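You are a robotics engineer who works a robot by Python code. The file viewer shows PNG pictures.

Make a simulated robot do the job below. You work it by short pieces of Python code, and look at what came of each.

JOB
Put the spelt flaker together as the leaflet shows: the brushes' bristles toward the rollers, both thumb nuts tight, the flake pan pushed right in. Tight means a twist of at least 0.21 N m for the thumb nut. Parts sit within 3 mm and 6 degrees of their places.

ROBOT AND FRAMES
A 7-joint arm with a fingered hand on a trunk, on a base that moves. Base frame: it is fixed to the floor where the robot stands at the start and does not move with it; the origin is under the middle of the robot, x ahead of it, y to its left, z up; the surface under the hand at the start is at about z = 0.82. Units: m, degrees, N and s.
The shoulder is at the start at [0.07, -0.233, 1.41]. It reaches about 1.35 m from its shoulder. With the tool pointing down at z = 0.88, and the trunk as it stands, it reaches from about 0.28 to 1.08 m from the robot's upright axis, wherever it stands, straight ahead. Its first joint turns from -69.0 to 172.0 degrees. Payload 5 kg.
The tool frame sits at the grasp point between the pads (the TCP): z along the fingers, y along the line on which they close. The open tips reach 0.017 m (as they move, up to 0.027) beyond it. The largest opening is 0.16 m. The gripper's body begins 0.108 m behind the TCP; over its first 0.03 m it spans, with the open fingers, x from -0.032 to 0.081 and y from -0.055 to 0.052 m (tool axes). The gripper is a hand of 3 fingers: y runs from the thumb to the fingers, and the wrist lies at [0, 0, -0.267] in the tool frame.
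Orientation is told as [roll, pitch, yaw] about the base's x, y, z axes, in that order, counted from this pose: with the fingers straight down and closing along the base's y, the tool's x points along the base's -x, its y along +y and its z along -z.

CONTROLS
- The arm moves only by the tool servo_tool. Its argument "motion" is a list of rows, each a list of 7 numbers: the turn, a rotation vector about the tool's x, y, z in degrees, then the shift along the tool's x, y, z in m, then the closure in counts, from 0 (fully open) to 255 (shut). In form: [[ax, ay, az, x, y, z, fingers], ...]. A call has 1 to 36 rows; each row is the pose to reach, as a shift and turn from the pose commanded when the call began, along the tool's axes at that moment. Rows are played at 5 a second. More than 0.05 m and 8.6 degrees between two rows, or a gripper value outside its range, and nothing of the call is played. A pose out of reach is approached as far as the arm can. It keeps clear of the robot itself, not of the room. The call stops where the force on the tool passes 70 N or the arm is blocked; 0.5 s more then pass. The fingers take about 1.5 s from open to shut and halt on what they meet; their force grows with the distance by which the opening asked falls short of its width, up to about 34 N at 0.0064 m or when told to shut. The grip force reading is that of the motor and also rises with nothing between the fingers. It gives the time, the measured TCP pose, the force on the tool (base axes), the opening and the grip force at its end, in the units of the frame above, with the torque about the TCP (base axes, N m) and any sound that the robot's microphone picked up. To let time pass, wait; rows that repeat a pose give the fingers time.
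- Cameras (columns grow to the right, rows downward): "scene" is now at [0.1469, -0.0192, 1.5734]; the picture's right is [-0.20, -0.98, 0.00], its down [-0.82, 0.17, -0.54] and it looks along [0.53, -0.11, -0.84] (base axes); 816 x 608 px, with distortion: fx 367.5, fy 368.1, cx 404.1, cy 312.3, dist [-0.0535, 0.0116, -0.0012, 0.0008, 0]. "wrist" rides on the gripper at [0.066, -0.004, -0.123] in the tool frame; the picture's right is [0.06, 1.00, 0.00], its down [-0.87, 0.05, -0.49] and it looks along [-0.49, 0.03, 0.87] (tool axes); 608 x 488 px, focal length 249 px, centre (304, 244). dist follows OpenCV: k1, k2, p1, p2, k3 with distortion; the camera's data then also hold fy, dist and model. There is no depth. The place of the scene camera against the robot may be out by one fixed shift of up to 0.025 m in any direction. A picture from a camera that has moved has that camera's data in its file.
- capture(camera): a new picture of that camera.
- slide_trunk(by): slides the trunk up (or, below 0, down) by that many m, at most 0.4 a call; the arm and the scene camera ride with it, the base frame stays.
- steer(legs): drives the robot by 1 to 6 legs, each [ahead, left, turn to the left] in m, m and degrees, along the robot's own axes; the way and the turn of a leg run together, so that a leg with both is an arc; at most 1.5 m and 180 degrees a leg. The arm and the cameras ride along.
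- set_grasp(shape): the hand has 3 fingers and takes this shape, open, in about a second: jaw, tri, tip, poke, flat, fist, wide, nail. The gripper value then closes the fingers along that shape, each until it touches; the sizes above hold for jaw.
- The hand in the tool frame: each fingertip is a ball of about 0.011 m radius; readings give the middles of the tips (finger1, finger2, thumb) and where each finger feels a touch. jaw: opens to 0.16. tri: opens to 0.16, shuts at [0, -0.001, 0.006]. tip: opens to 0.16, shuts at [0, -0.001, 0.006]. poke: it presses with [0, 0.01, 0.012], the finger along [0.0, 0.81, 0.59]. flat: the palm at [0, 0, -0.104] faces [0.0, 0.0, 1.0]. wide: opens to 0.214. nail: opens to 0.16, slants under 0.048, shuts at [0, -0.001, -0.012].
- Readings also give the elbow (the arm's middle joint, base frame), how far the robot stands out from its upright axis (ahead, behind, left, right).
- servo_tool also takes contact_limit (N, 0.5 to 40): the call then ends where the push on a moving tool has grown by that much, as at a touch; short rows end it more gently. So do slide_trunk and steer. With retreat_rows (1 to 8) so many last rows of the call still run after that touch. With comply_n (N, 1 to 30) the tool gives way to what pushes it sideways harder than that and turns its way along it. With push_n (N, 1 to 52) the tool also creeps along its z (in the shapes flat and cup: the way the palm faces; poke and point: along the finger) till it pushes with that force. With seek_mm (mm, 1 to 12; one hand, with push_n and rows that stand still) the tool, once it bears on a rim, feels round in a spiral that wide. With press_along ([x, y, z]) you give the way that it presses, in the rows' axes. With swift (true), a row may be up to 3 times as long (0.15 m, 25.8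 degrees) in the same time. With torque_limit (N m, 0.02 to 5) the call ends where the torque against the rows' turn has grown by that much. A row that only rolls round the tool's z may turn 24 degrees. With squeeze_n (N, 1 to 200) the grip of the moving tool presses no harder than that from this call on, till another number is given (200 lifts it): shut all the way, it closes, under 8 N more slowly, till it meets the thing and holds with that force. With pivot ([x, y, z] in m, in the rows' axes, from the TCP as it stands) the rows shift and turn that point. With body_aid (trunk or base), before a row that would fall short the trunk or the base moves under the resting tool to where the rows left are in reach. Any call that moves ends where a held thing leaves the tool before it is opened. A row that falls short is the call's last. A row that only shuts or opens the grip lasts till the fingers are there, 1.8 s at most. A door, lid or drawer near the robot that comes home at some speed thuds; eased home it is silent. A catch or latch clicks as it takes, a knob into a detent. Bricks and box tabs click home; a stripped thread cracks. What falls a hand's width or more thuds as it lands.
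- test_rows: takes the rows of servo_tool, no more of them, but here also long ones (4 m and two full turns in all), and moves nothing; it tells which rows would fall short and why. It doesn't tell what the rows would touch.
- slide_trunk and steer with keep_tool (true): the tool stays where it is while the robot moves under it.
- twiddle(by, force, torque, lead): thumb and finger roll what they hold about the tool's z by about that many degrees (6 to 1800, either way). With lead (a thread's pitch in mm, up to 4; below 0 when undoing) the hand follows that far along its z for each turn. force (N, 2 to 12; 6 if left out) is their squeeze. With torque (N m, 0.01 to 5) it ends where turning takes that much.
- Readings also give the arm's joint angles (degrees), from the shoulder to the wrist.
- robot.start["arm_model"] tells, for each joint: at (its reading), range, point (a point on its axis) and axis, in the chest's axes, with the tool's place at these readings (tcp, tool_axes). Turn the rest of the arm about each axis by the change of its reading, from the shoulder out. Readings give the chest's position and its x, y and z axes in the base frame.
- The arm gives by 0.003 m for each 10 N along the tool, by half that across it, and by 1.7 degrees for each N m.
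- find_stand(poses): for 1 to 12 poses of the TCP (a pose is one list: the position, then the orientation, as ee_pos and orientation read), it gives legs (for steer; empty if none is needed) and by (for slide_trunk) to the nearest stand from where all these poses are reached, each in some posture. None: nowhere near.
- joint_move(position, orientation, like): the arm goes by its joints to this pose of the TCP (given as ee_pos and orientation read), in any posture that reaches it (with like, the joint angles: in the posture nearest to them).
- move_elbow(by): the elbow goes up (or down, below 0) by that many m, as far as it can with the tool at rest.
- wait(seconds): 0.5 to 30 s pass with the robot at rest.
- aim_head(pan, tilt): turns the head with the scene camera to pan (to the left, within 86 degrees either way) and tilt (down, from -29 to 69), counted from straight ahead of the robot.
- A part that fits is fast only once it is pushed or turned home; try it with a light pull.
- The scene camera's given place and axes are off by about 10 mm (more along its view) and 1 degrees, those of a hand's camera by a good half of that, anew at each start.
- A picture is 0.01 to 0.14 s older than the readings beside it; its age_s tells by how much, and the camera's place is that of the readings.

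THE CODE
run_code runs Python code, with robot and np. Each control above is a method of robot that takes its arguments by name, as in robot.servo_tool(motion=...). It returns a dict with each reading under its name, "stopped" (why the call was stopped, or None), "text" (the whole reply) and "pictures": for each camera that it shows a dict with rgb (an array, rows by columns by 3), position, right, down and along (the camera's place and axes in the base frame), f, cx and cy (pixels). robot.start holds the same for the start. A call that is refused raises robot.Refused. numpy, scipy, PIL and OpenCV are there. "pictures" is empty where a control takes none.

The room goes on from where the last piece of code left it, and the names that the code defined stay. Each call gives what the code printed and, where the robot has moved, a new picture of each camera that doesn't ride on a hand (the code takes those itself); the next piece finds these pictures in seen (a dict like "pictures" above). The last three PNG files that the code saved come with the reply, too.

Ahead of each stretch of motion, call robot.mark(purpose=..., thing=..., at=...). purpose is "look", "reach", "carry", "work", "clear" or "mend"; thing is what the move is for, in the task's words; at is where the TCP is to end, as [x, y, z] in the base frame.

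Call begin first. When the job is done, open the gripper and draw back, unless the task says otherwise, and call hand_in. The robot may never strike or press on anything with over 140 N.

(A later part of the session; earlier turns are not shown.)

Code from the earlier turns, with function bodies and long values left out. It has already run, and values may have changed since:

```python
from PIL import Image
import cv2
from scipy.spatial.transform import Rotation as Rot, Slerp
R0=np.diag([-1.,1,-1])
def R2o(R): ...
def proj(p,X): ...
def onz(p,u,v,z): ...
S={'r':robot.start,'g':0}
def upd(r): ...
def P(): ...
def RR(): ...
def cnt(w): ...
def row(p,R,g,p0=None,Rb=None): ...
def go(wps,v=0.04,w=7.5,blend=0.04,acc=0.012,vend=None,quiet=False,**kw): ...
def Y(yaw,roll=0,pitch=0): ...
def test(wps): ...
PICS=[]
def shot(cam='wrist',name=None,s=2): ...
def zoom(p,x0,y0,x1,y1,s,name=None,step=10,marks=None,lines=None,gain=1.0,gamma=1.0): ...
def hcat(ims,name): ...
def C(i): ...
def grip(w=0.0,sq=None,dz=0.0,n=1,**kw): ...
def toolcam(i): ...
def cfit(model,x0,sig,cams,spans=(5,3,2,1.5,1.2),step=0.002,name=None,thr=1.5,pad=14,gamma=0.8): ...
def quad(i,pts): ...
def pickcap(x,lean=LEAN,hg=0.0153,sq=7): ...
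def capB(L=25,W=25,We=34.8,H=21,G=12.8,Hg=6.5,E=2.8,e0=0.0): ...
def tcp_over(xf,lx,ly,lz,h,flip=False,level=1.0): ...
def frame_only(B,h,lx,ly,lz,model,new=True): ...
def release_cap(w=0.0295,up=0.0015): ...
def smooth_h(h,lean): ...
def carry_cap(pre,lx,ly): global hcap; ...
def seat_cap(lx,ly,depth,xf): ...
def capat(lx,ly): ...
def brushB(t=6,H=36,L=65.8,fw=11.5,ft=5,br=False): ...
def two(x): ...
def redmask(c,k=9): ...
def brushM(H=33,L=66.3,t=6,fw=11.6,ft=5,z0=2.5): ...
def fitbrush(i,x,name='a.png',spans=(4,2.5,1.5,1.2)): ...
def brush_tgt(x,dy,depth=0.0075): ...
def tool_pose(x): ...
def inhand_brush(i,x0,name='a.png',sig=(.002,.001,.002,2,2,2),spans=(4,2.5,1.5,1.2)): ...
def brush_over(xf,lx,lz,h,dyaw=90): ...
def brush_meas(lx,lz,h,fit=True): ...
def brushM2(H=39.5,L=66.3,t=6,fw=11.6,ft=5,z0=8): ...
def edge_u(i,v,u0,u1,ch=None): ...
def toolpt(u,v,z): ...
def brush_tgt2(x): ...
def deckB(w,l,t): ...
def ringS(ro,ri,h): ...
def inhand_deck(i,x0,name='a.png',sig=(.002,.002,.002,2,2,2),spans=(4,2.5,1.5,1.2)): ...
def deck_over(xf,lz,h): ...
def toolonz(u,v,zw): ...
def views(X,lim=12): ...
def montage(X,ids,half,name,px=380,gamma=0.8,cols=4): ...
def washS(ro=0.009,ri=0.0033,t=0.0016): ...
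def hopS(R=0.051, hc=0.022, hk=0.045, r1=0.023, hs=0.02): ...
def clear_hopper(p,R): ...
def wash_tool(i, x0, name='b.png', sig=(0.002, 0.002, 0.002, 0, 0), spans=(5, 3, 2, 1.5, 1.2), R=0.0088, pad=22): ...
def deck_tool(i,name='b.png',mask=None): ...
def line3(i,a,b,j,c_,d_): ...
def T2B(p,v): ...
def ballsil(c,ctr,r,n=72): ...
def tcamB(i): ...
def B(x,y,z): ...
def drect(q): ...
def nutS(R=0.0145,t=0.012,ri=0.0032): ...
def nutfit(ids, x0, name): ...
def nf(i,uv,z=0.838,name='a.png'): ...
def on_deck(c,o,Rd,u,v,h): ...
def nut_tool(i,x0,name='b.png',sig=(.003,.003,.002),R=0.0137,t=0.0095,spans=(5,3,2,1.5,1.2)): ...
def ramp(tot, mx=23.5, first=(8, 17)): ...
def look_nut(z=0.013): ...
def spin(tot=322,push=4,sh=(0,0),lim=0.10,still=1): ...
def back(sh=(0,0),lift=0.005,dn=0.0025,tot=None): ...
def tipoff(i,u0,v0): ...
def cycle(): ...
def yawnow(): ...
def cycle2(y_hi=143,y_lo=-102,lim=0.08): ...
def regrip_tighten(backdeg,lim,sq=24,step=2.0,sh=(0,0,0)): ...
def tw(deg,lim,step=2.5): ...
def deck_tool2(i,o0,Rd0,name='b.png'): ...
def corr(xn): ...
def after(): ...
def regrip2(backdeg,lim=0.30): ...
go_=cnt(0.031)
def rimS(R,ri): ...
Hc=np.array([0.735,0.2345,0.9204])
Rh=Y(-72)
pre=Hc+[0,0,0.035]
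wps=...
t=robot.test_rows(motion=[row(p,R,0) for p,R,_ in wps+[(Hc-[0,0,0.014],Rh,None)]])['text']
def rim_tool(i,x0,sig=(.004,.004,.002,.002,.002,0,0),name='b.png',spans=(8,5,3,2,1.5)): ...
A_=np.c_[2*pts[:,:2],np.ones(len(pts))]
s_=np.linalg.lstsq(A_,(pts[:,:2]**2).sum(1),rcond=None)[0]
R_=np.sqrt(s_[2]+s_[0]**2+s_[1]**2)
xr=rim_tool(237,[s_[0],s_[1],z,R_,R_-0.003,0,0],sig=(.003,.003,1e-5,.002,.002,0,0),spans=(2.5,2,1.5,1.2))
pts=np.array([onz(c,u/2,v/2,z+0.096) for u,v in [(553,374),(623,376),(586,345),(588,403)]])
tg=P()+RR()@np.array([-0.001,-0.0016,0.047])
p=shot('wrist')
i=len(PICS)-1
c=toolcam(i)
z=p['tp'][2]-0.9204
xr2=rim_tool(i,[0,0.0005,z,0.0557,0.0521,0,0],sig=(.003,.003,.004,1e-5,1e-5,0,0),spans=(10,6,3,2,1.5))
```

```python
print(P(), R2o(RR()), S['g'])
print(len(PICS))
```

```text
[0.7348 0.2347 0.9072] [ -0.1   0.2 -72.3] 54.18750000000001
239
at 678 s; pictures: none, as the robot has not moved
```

```python
robot.mark(purpose='reach',thing='hopper',at=[0.7348,0.2347,0.9072])
r=grip(0,16,n=2)
print(r['text'])
shot('wrist','a.png')
```

```text
{'time_s': 679.2, 'ee_pos': [0.7348, 0.2347, 0.9072], 'orientation': [-0.1, 0.2, -72.1], 'ft_force': [0.4, -0.6, 1.0], 'moment': [0.05, 0.02, 0.01], 'opening': 0.104, 'grip_force': 15.9, 'stopped': None}
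    mean force: [0.32, 0.16, 0.02]
    fingertips: [[0.0154, 0.0623, 0.0055], [-0.0163, 0.0618, 0.0057], [-0.0003, -0.0663, 0.0051]]
    touch: [[0.013, 0.054, 0.0064], [-0.012, 0.0539, 0.0054], [-0.0005, -0.0573, 0.0041]]
    joint angles: [85.4, 22.0, -115.9, 93.6, -62.6, -6.1, 143.1]
    joints allow a turn about the tool's z of: [30.0, -330.0]
time_s: 679.2
ee_pos: [0.7348, 0.2347, 0.9072]
orientation: [-0.1, 0.2, -72.1]
ft_force: [0.4, -0.6, 1.0]
mean force: [0.32, 0.16, 0.02]
moment: [0.05, 0.02, 0.01]
opening: 0.104
grip_force: 15.9
shape: tip
fingertips: [[0.0154, 0.0623, 0.0055], [-0.0163, 0.0618, 0.0057], [-0.0003, -0.0663, 0.0051]]
touch: [[0.013, 0.054, 0.0064], [-0.012, 0.0539, 0.0054], [-0.0005, -0.0573, 0.0041]]
joint angles: [85.4, 22.0, -115.9, 93.6, -62.6, -6.1, 143.1]
elbow: [0.599, -0.115, 1.4693]
joints allow a turn about the tool's z of: [30.0, -330.0]
trunk travel left (down, up): [-0.922, 0.018]
robot x, y, heading: [0.0016, 0.2973, -0.2]
stands out: [0.829, 0.28, 0.28, 0.51]
chest position: [0.0086, 0.2943, 1.5278]
chest axes: [[1.0, -0.0033, -0.0052], [0.0033, 1.0, 0.0028], [0.0052, -0.0028, 1.0]]
head pan, tilt: [-11.6, 56.9]
pic 239
at 679 s; pictures: scene, a.png
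```

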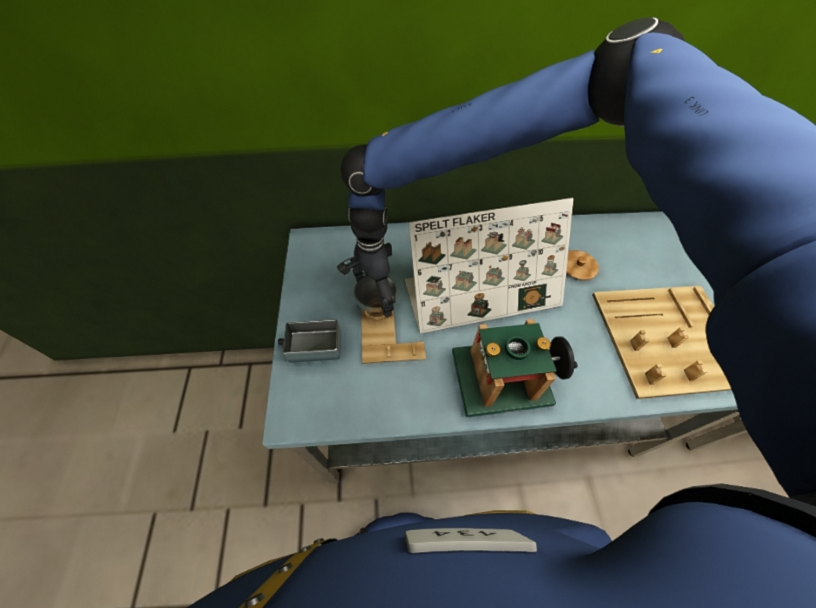

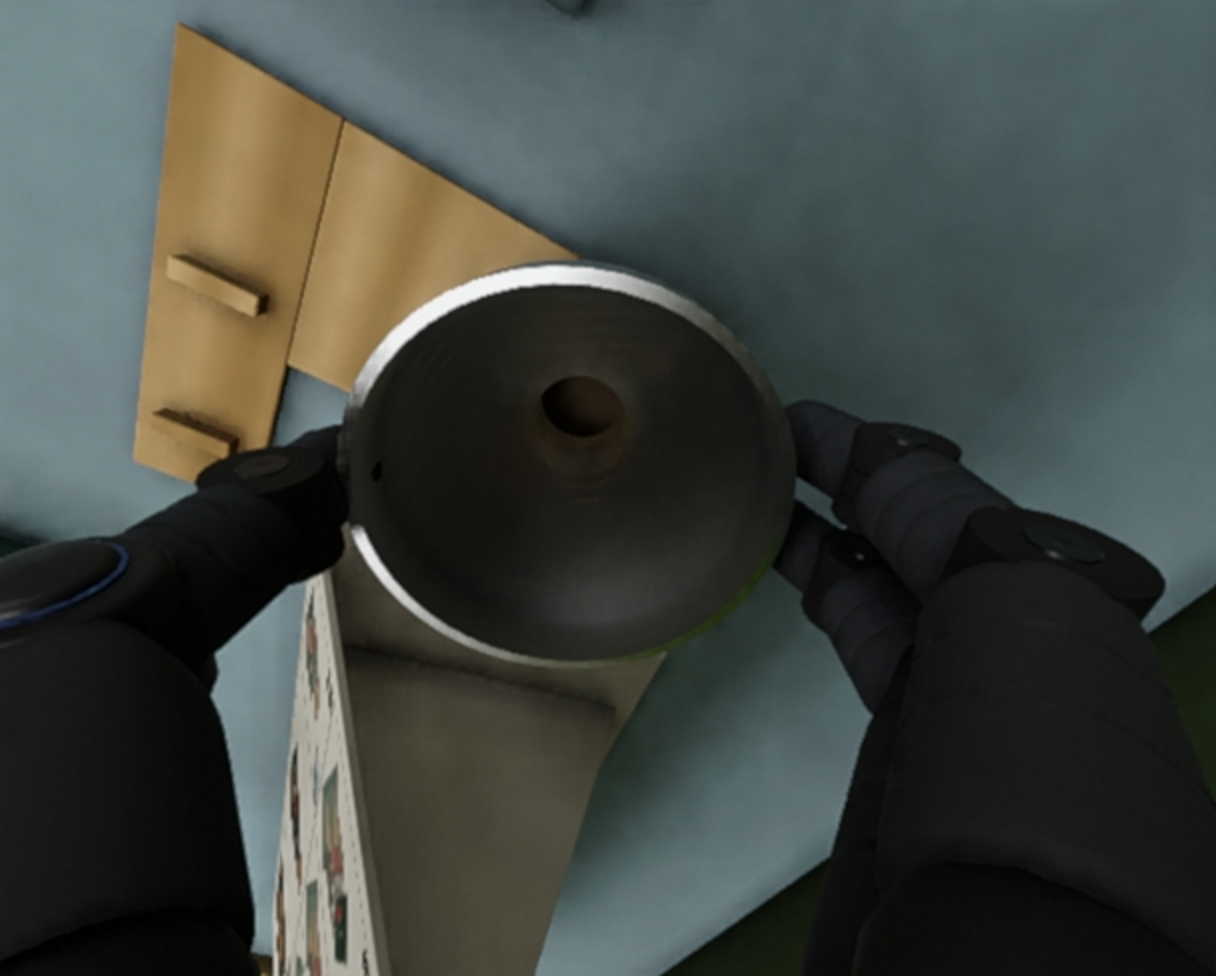

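```python
xr239=rim_tool(239,[-0.001,-0.001,-0.013,0.0557,0.0521,0,0],sig=(.003,.003,.002,.0003,.0005,0,0))
wps=[(np.array([0.7348,0.2347,0.96]),Y(-72)),(np.array([0.60,0.235,1.06]),Y(-72)),(np.array([0.49,0.10,1.12]),Y(-72)),(np.array([0.4735,-0.038,1.11]),Y(-72)),(np.array([0.4735,-0.038,1.05]),Y(-72))]
print(test(wps))
```

```text
cfit [ 0.0001 -0.0021 -0.0132  0.0557  0.0557  0.      0.    ] n [(490, 502)] med 0.13
every row is in reach
fingertips at the last pose, as now bent (base frame): [[0.528, -0.006, 1.043], [0.537, -0.034, 1.043], [0.411, -0.06, 1.044]]
None
at 679 s; pictures: scene, b.png
```

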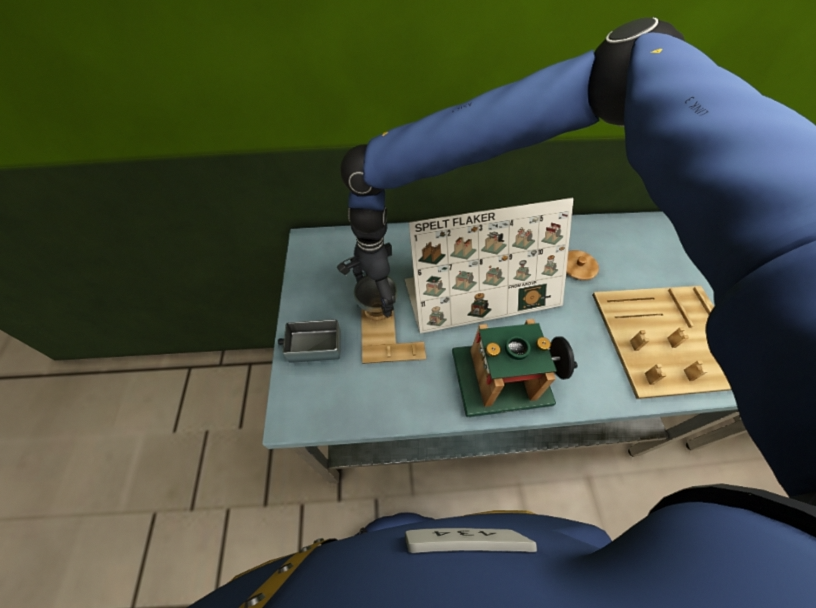

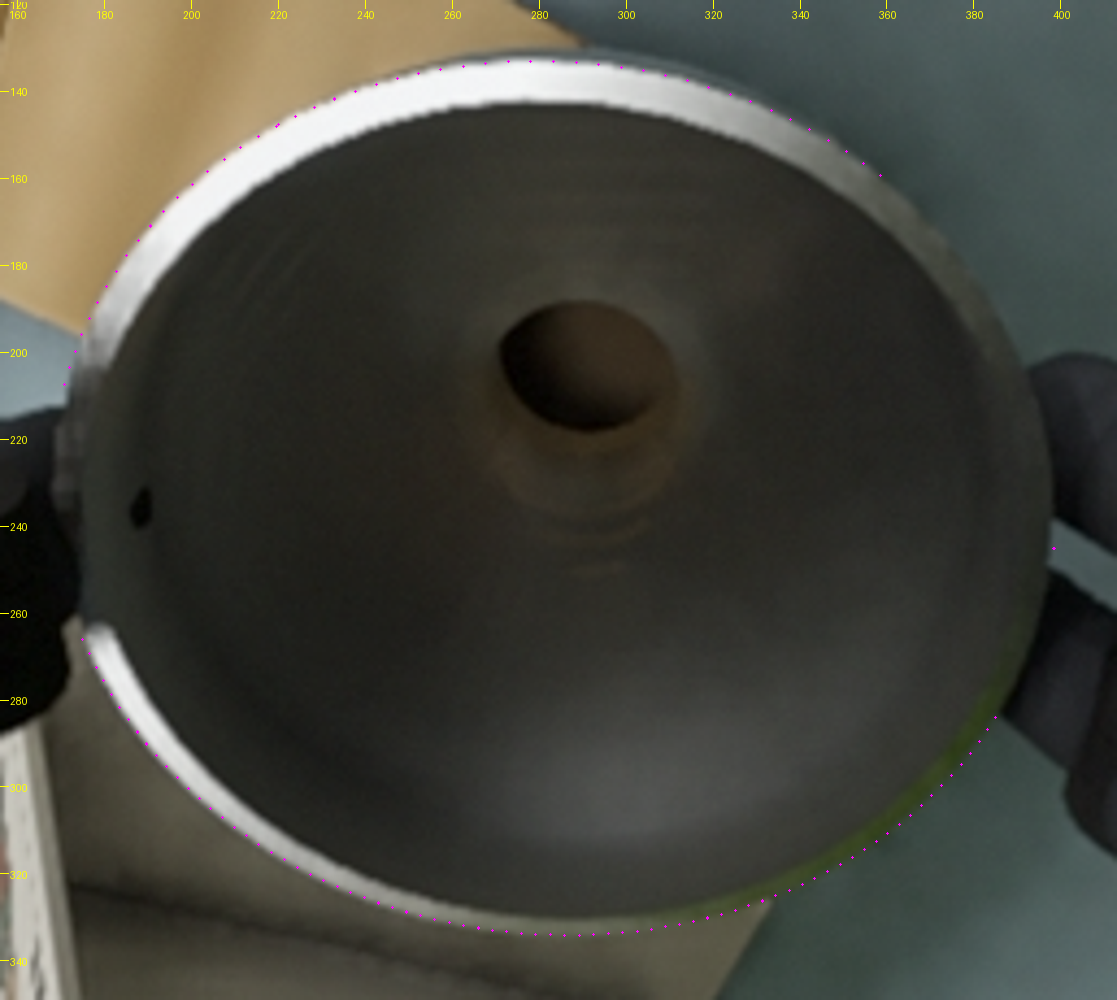

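```python
sc=[(i,np.round(p['position'],2),np.round(p['along'],2)) for i,p in enumerate(PICS) if p['cam']=='scene']
print(sc)
Xl=np.array([0.70,-0.07,0.93])
print(views(Xl,25))
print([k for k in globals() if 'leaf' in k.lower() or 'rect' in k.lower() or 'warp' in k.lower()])
import os; print(sorted(os.listdir('.')))
```

```text
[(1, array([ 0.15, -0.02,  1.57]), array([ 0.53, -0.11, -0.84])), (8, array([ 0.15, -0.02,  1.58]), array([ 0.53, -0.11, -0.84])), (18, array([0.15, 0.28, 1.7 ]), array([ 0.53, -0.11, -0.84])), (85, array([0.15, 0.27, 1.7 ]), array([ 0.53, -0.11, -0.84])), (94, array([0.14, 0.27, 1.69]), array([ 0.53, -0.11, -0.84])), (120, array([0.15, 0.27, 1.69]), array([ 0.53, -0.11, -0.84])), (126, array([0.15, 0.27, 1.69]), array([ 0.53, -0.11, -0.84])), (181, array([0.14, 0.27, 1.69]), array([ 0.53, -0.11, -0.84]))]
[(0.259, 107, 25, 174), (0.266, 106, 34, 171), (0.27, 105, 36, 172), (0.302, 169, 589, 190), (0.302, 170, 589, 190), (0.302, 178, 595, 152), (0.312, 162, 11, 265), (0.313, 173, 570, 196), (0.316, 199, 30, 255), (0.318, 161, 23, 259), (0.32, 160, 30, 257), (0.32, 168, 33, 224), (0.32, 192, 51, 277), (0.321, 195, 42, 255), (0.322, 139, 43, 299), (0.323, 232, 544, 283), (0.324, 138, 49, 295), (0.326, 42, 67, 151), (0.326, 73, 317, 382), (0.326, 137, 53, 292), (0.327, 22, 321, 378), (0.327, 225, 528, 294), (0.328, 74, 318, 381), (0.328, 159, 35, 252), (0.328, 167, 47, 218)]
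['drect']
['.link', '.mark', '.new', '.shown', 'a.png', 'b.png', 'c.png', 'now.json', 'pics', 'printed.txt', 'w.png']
at 679 s; pictures: none, as the robot has not moved
```

```python
def leafrect(i,u0=0,u1=0.42,v0=0.0,v1=0.29,res=0.0003):
    O=np.array([0.639,0.133,0.8205]); ev=np.array([0.392,0.04,0.919]); eu=np.array([0.1,-1,0.0]); eu-=ev*(eu@ev); eu/=np.linalg.norm(eu)
    U,V=np.meshgrid(np.arange(u0,u1,res),np.arange(v1,v0,-res))
    X=O+U[...,None]*eu+V[...,None]*ev
    c=C(i); uv=proj(c,X.reshape(-1,3)).reshape(U.shape+(2,)).astype(np.float32)
    return Image.fromarray(cv2.remap(c['rgb'],uv[...,0],uv[...,1],cv2.INTER_CUBIC))
leafrect(8).save('a.png')
Xp=np.array([0.66,0.09,0.865]); print(views(Xp,30))
Xq=np.array([0.68,-0.05,0.865]); print(views(Xq,30))
```

```text
[(0.105, 155, 27, 98), (0.106, 144, 70, 45), (0.106, 145, 70, 45), (0.106, 146, 71, 45), (0.106, 154, 28, 99), (0.107, 143, 76, 49), (0.107, 156, 29, 103), (0.108, 153, 45, 103), (0.109, 141, 83, 49), (0.109, 142, 83, 49), (0.109, 152, 58, 108), (0.114, 140, 97, 68), (0.119, 157, 72, 109), (0.12, 147, 115, 52), (0.173, 158, 152, 115), (0.21, 124, 202, 320), (0.21, 125, 203, 320), (0.268, 238, 158, 326), (0.268, 239, 157, 326), (0.3, 237, 180, 293), (0.305, 232, 512, 86), (0.308, 225, 508, 104), (0.309, 222, 506, 103), (0.309, 228, 509, 109), (0.31, 231, 510, 111), (0.312, 236, 507, 124), (0.317, 219, 499, 121), (0.32, 209, 498, 120), (0.32, 217, 500, 126), (0.32, 235, 495, 171)]
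[(0.285, 108, 102, 186), (0.288, 40, 67, 180), (0.289, 109, 106, 184), (0.29, 41, 65, 183), (0.297, 39, 80, 178), (0.304, 107, 117, 177), (0.311, 106, 121, 175), (0.314, 38, 94, 176), (0.315, 105, 122, 175), (0.315, 191, 60, 35), (0.321, 122, 66, 173), (0.322, 123, 64, 175), (0.325, 174, 514, 48), (0.325, 190, 71, 34), (0.326, 187, 519, 97), (0.326, 189, 516, 95), (0.326, 193, 60, 98), (0.327, 176, 519, 84), (0.327, 185, 520, 94), (0.327, 197, 65, 124), (0.328, 196, 65, 123), (0.329, 183, 521, 101), (0.331, 180, 519, 111), (0.331, 210, 517, 112), (0.331, 212, 515, 106), (0.332, 169, 515, 148), (0.332, 170, 515, 148), (0.332, 172, 518, 106), (0.333, 178, 514, 120), (0.334, 216, 515, 129)]
at 679 s; pictures: a.png
```

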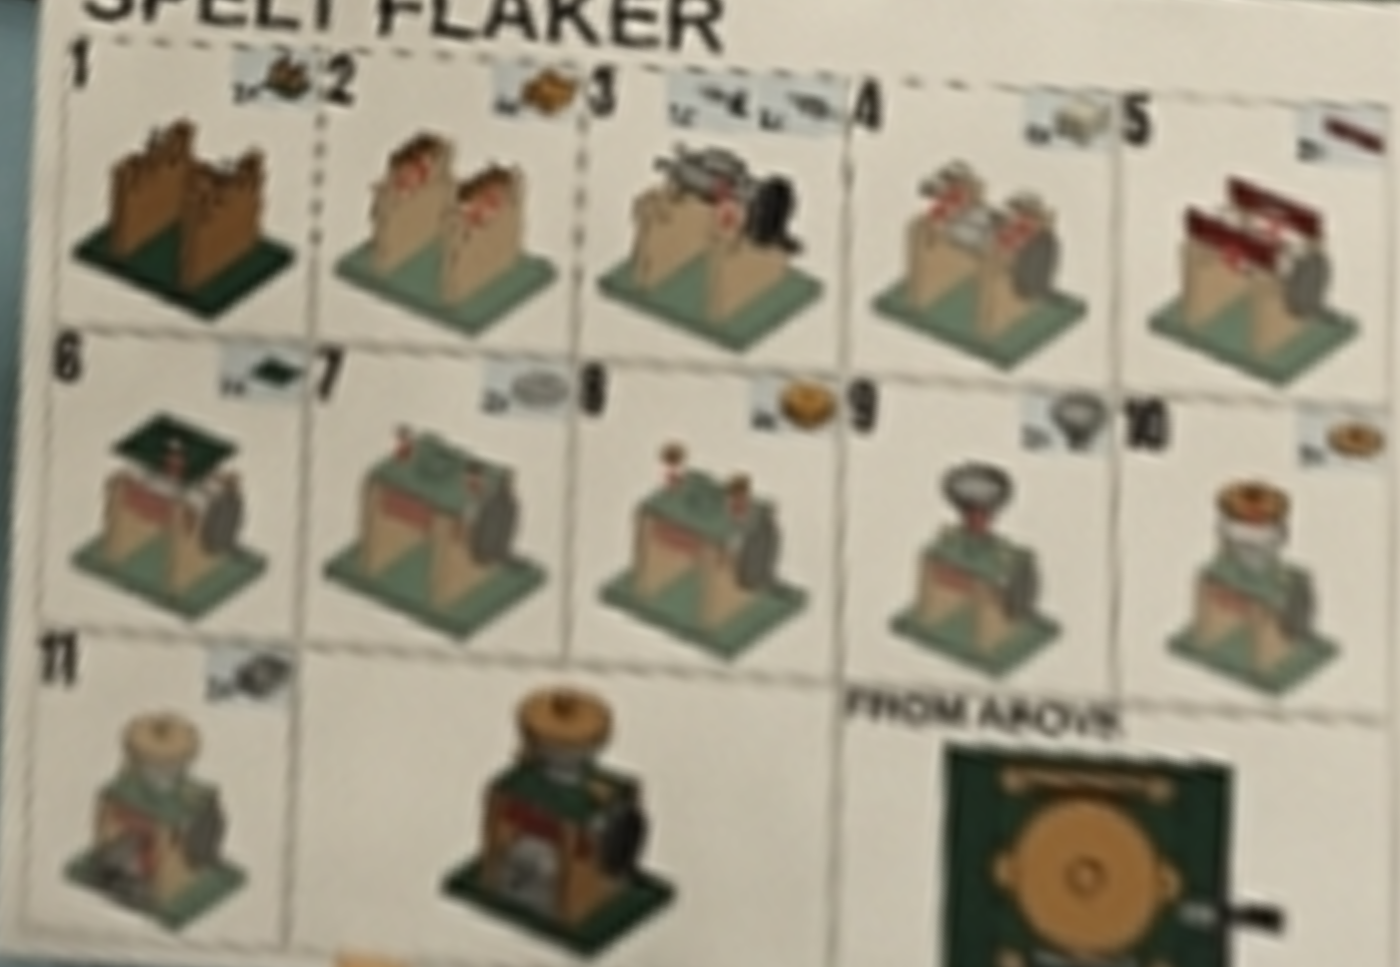

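```python
robot.mark(purpose='carry',thing='hopper',at=[0.4735,-0.038,1.05])
r=go([(P()+[0,0,0.045],None,None)],v=0.015,acc=0.005)
shot('wrist','a.png')
xr240=rim_tool(len(PICS)-1,np.r_[xr239[:3],0.0557,0.0521,0,0],sig=(.003,.003,.002,0,.0002,0,0))
```

```text
{'time_s': 680.5, 'ee_pos': [0.7351, 0.2349, 0.9518], 'orientation': [0.0, 0.2, -72.1], 'ft_force': [-0.1, -0.3, -1.6], 'moment': [-0.01, -0.01, -0.01], 'opening': 0.1032, 'grip_force': 15.7, 'stopped': None}
    fingertips: [[0.0154, 0.0623, 0.0055], [-0.0163, 0.0618, 0.0057], [-0.0003, -0.0663, 0.0051]]
    touch: [[0.0128, 0.0542, 0.0059], [-0.0119, 0.0543, 0.0064], [-0.0003, -0.0573, 0.0044]]
    joint angles: [88.4, 23.0, -114.7, 96.6, -64.8, -4.5, 144.9]
    joints allow a turn about the tool's z of: [30.0, -330.0]
pic 240
cfit [ 0.0001 -0.0023 -0.0129  0.0557  0.0521  0.      0.    ] n [(247, 251)] med 0.16
at 681 s; pictures: scene, a.png, b.png
```

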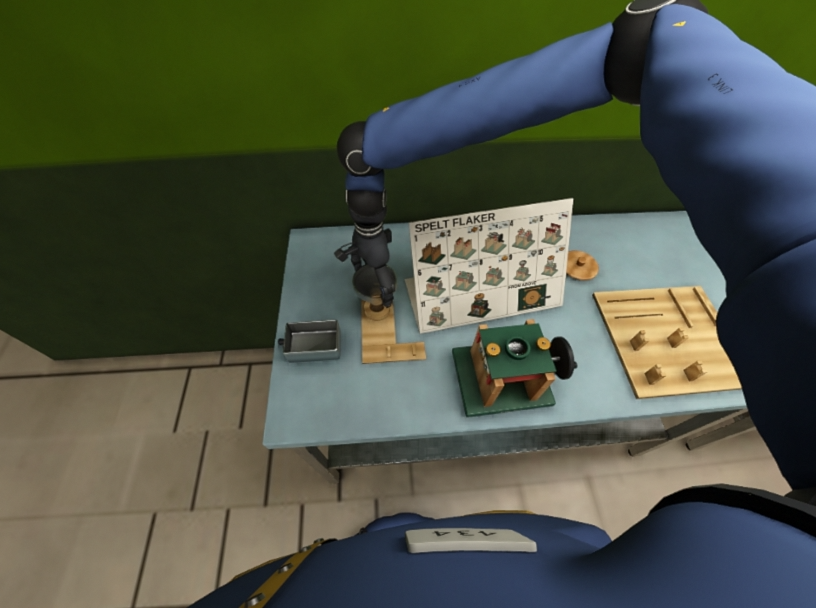

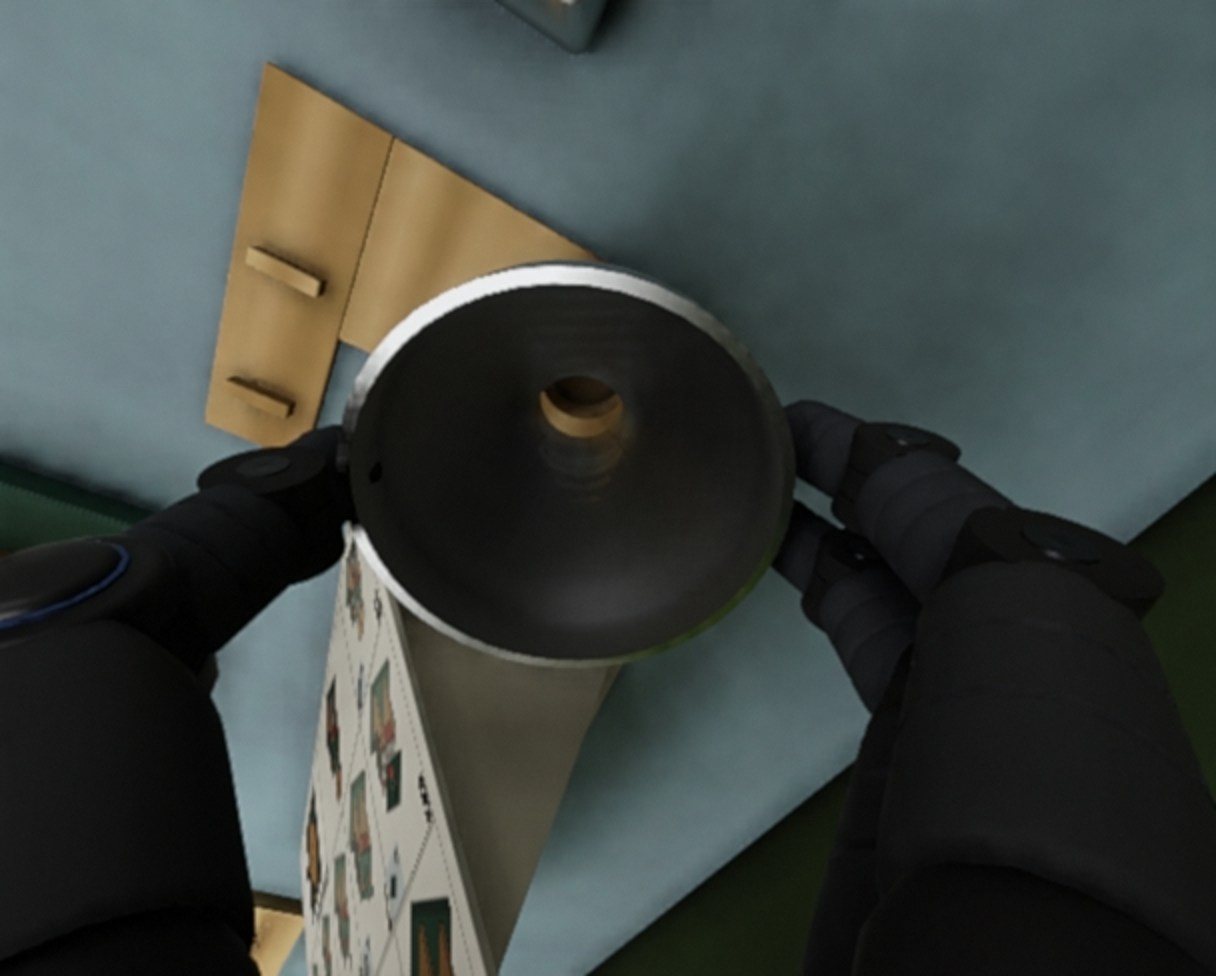

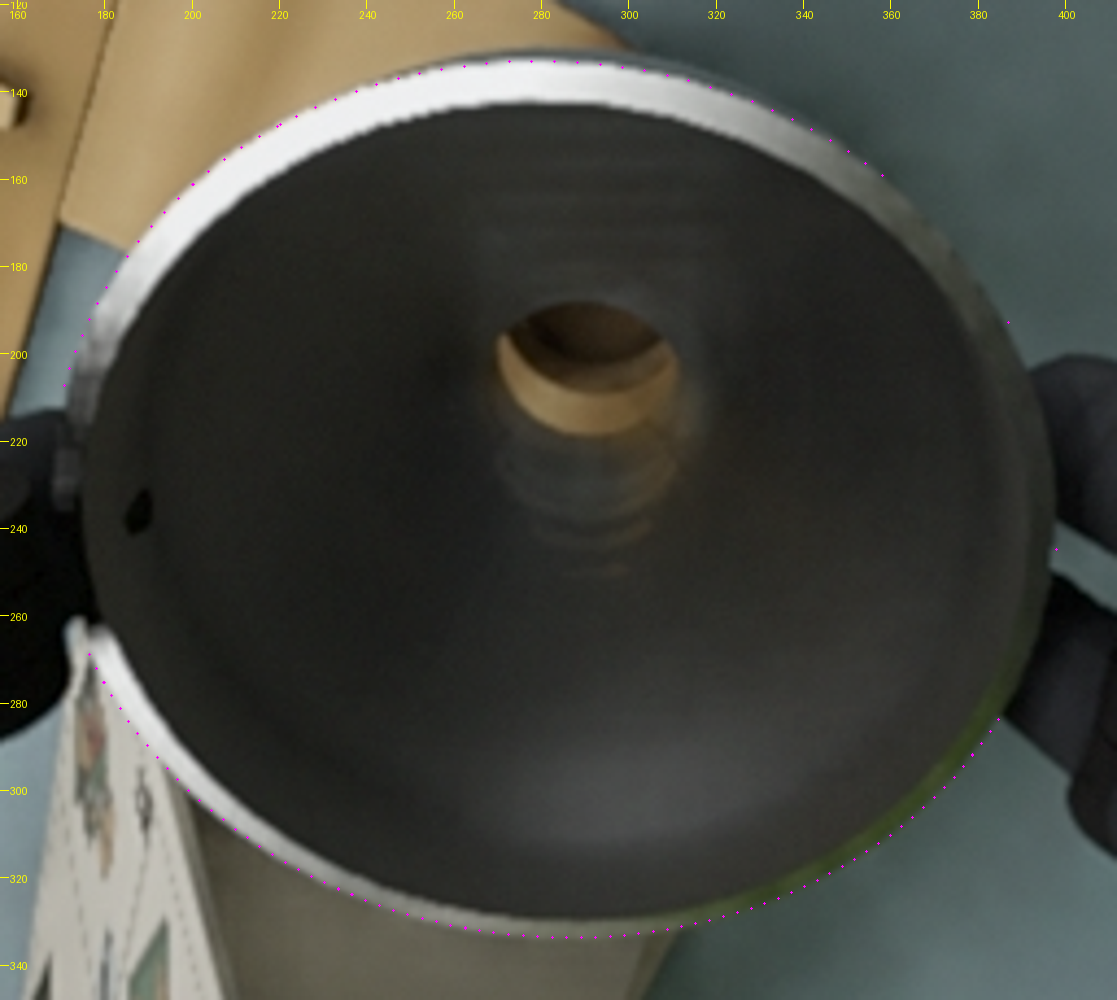

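```python
Rh=Y(-72)
tgt=np.array([0.4735,-0.038,0])-Rh@np.array([0.0001,-0.0023,0]); tgt[2]=1.093
r=go([(np.array([0.70,0.237,0.99]),Rh,None),(np.array([0.55,0.20,1.09]),Rh,None),(np.array([0.48,0.04,1.115]),Rh,None),(tgt+[0,0,0.015],Rh,None),(tgt,Rh,None)],v=0.035,blend=0.05,acc=0.008,vend=0.005)
shot('wrist','a.png'); i=len(PICS)-1
xr241=rim_tool(i,np.r_[xr240[:3],0.0557,0.0521,0,0],sig=(.003,.003,.002,0,.0002,0,0))
o,Rd=deck_tool(i,'c.png'); print(o)
```

```text
{'time_s': 684.8, 'ee_pos': [0.4756, -0.0377, 1.0925], 'orientation': [0.0, 0.0, -71.7], 'ft_force': [-0.1, 0.1, -2.4], 'moment': [-0.02, 0.02, -0.01], 'opening': 0.1031, 'grip_force': 16.4, 'stopped': None}
    fingertips: [[0.0154, 0.0623, 0.0055], [-0.0163, 0.0618, 0.0057], [-0.0003, -0.0663, 0.0051]]
    touch: [[0.0129, 0.0546, 0.0059], [-0.0115, 0.0541, 0.0065], [-0.0006, -0.0572, 0.0043]]
    joint angles: [104.8, 62.2, -121.3, 139.2, -73.2, -9.3, 145.3]
    joints allow a turn about the tool's z of: [20.0, -310.0]
pic 241
cfit [ 0.0001 -0.0023 -0.0127  0.0557  0.0521  0.      0.    ] n [(264, 270)] med 0.19
fit [ 0.0019 -0.0037  0.1146 -0.0048  0.0101  0.5956] n [(64, 74)] med 0.12
[ 0.0019 -0.0037  0.1146]
at 685 s; pictures: scene, a.png, b.png, c.png
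```

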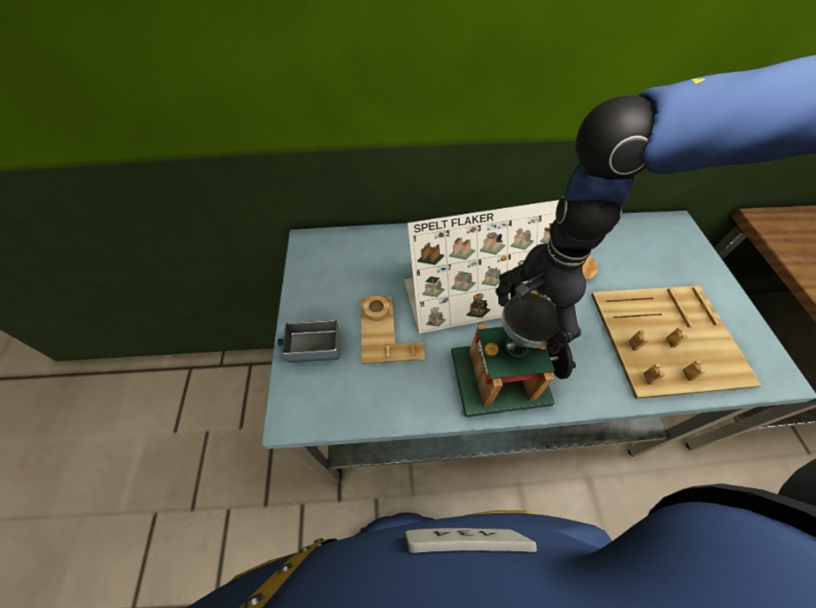

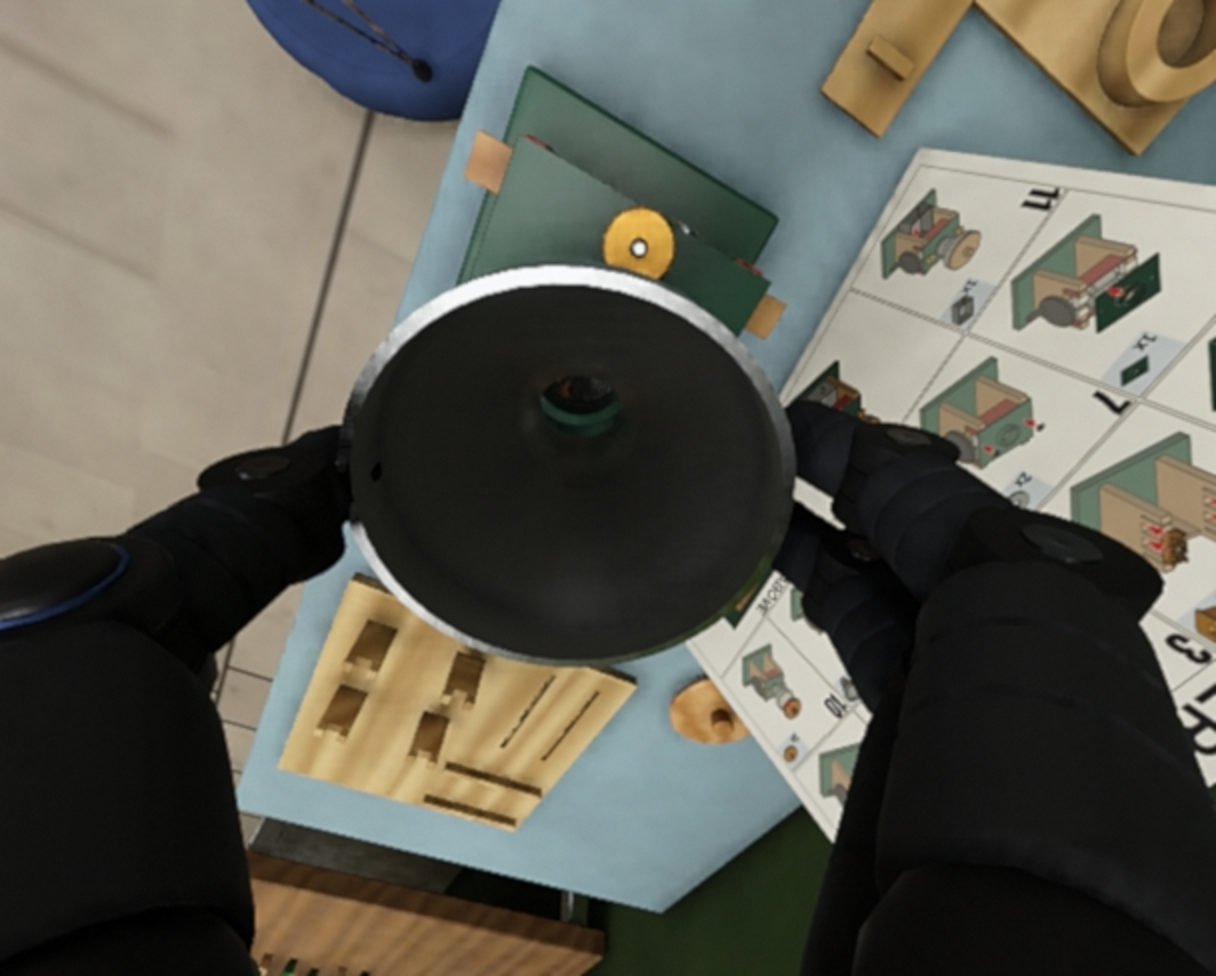

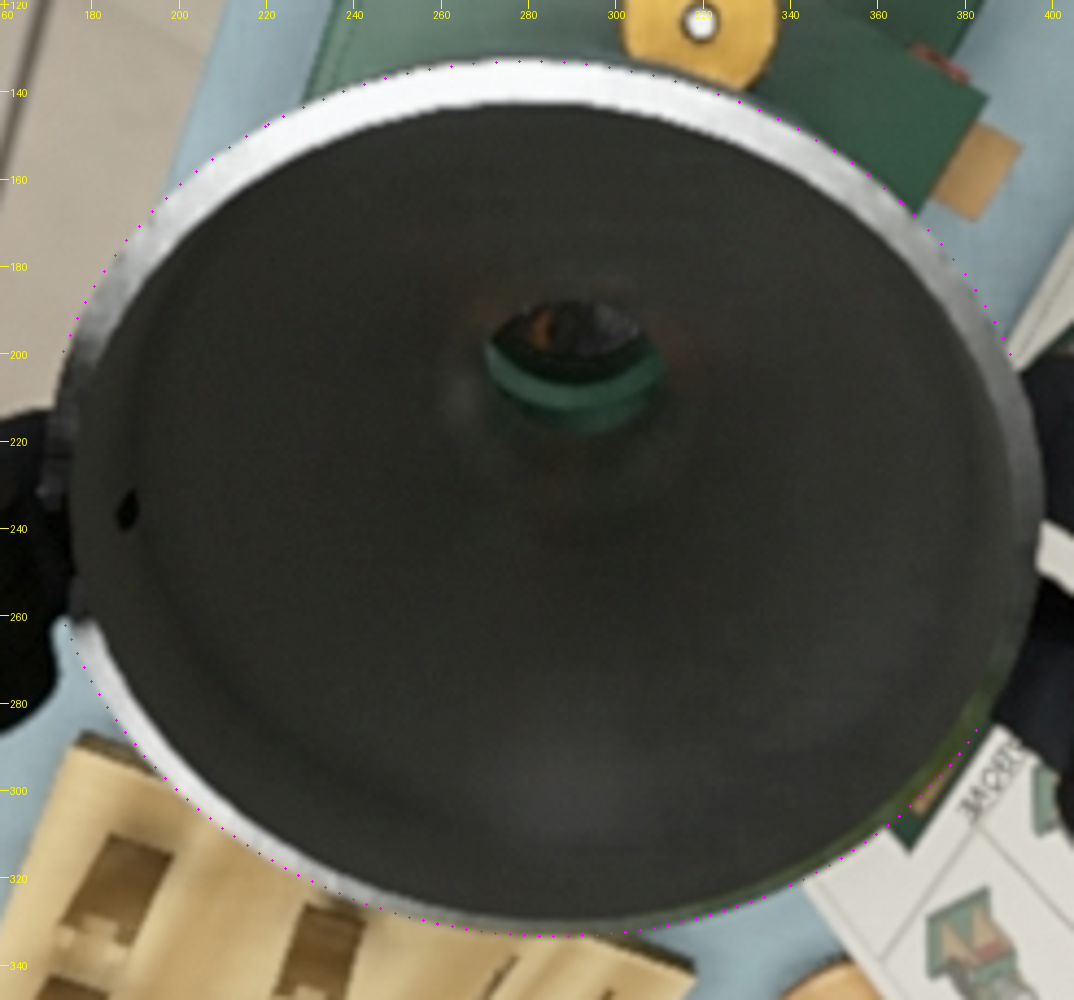

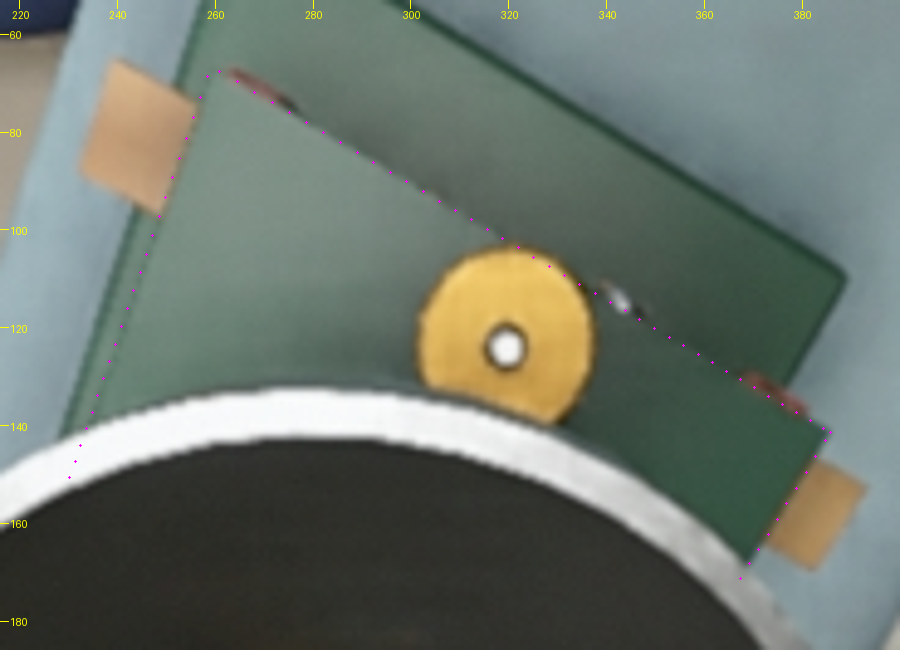

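```python
c=toolcam(241)
def circ(o,r,n=200):
    a=np.linspace(0,2*np.pi,n); return np.array(o)+np.c_[r*np.cos(a),r*np.sin(a),0*a]
ot=o-[0,0,0.0142]
L=[proj(c,circ(ot,0.0253)),proj(c,circ(ot,0.0196))]
im1=zoom(PICS[241],260,178,322,228,11,gamma=0.55,lines=L)
im2=zoom(PICS[241],260,178,322,228,11,gamma=0.55)
hcat([im1,im2],'a.png')
im3=zoom(PICS[240],260,178,322,228,11,gamma=0.7,lines=[proj(c,circ([0.0001,-0.0023,0.083],0.0165)),proj(c,circ([0.0001,-0.0023,0.050],0.0165))])
im4=zoom(PICS[240],260,178,322,228,11,gamma=0.7)
hcat([im3,im4],'b.png')
```

```text
at 685 s; pictures: a.png, b.png
```

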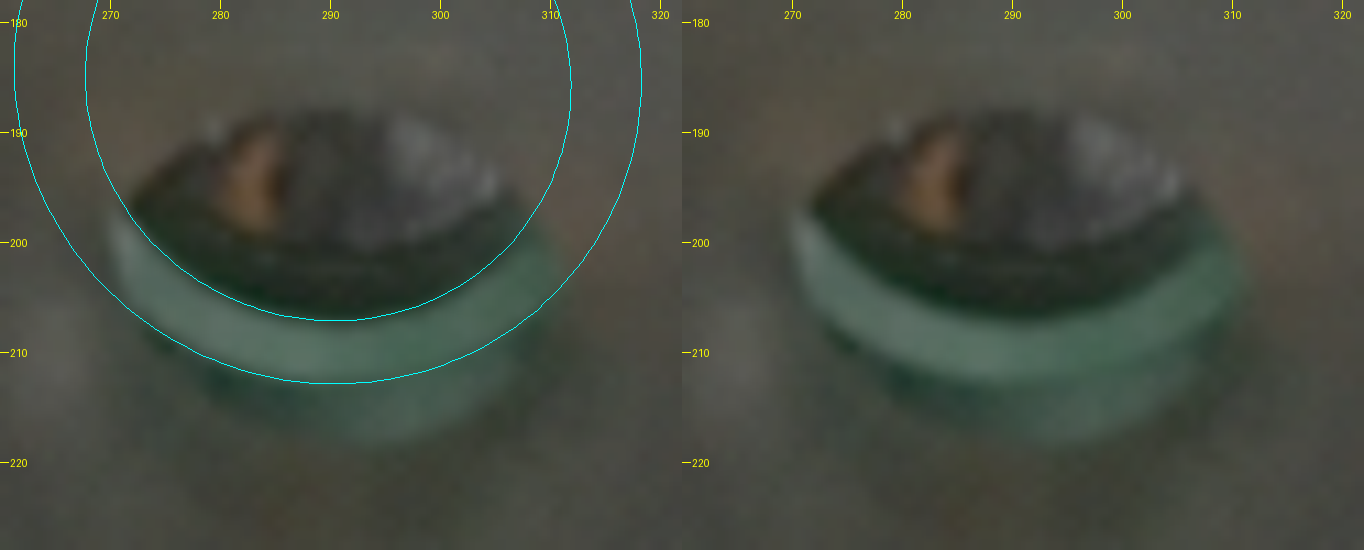

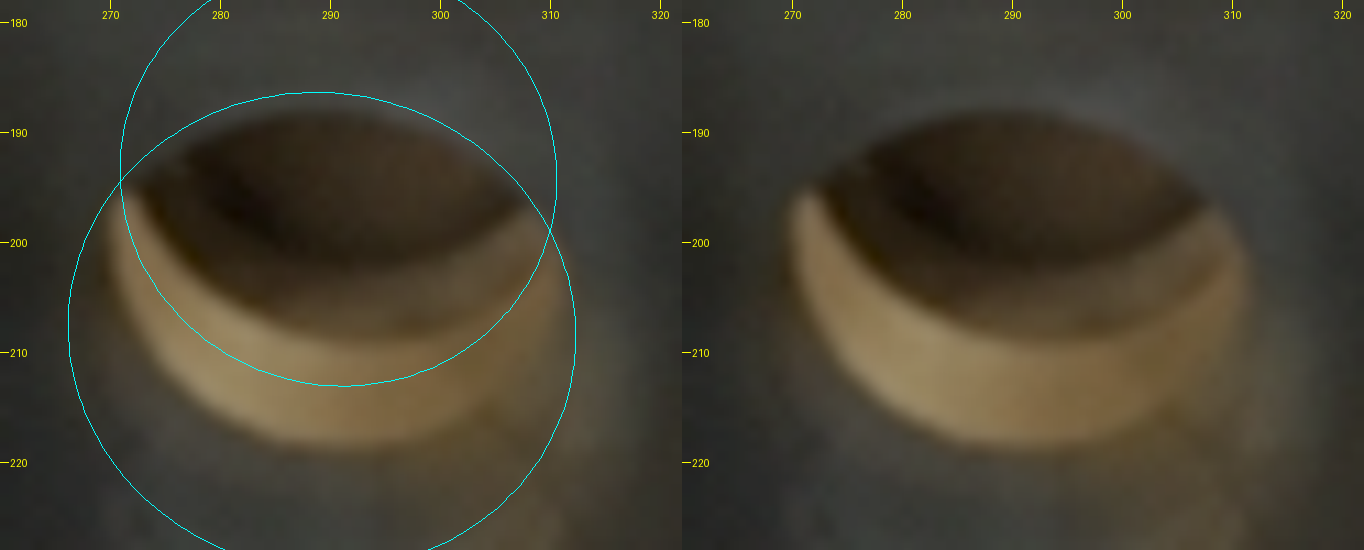

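```python
d=np.array([o[0]-0.0001,o[1]+0.0022,0.0])
p1=P()+RR()@d+[0,0,-0.022]
r=go([(P()+RR()@d+[0,0,-0.008],None,None),(p1,None,None)],v=0.005,acc=0.004,contact_limit=3)
shot('wrist'); i=len(PICS)-1
xr242=rim_tool(i,np.r_[xr241[:3],0.0557,0.0521,0,0],sig=(.003,.003,.002,0,.0002,0,0))
o,Rd=deck_tool(i,'c.png'); print(o)
c=toolcam(i); ot=o-[0,0,0.0142]
L=[proj(c,circ(ot,0.0253)),proj(c,circ(ot,0.0196)),proj(c,circ([xr242[0],xr242[1],0.072],0.0163))]
hcat([zoom(PICS[i],260,178,322,228,11,gamma=0.55,lines=L),zoom(PICS[i],260,178,322,228,11,gamma=0.55)],'a.png')
```

```text
{'time_s': 686.2, 'ee_pos': [0.4747, -0.0372, 1.072], 'orientation': [0.0, 0.0, -71.7], 'ft_force': [0.7, -0.2, -1.7], 'moment': [0.01, 0.0, 0.02], 'opening': 0.1031, 'grip_force': 16.2, 'stopped': None}
    fingertips: [[0.0154, 0.0623, 0.0055], [-0.0163, 0.0618, 0.0057], [-0.0003, -0.0663, 0.0051]]
    touch: [[0.0123, 0.0538, 0.0065], [-0.0119, 0.0534, 0.0063], [0.0001, -0.0574, 0.0046]]
    joint angles: [103.0, 61.6, -122.8, 138.3, -71.2, -11.8, 144.6]
    joints allow a turn about the tool's z of: [20.0, -310.0]
pic 242
cfit [ 0.0001 -0.0022 -0.0127  0.0557  0.0521  0.      0.    ] n [(246, 250)] med 0.19
fit [-0.0002 -0.0024  0.0932 -0.0106  0.0235  0.5892] n [(64, 73)] med 0.15
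[-0.0002 -0.0024  0.0932]
at 686 s; pictures: scene, b.png, c.png, a.png
```

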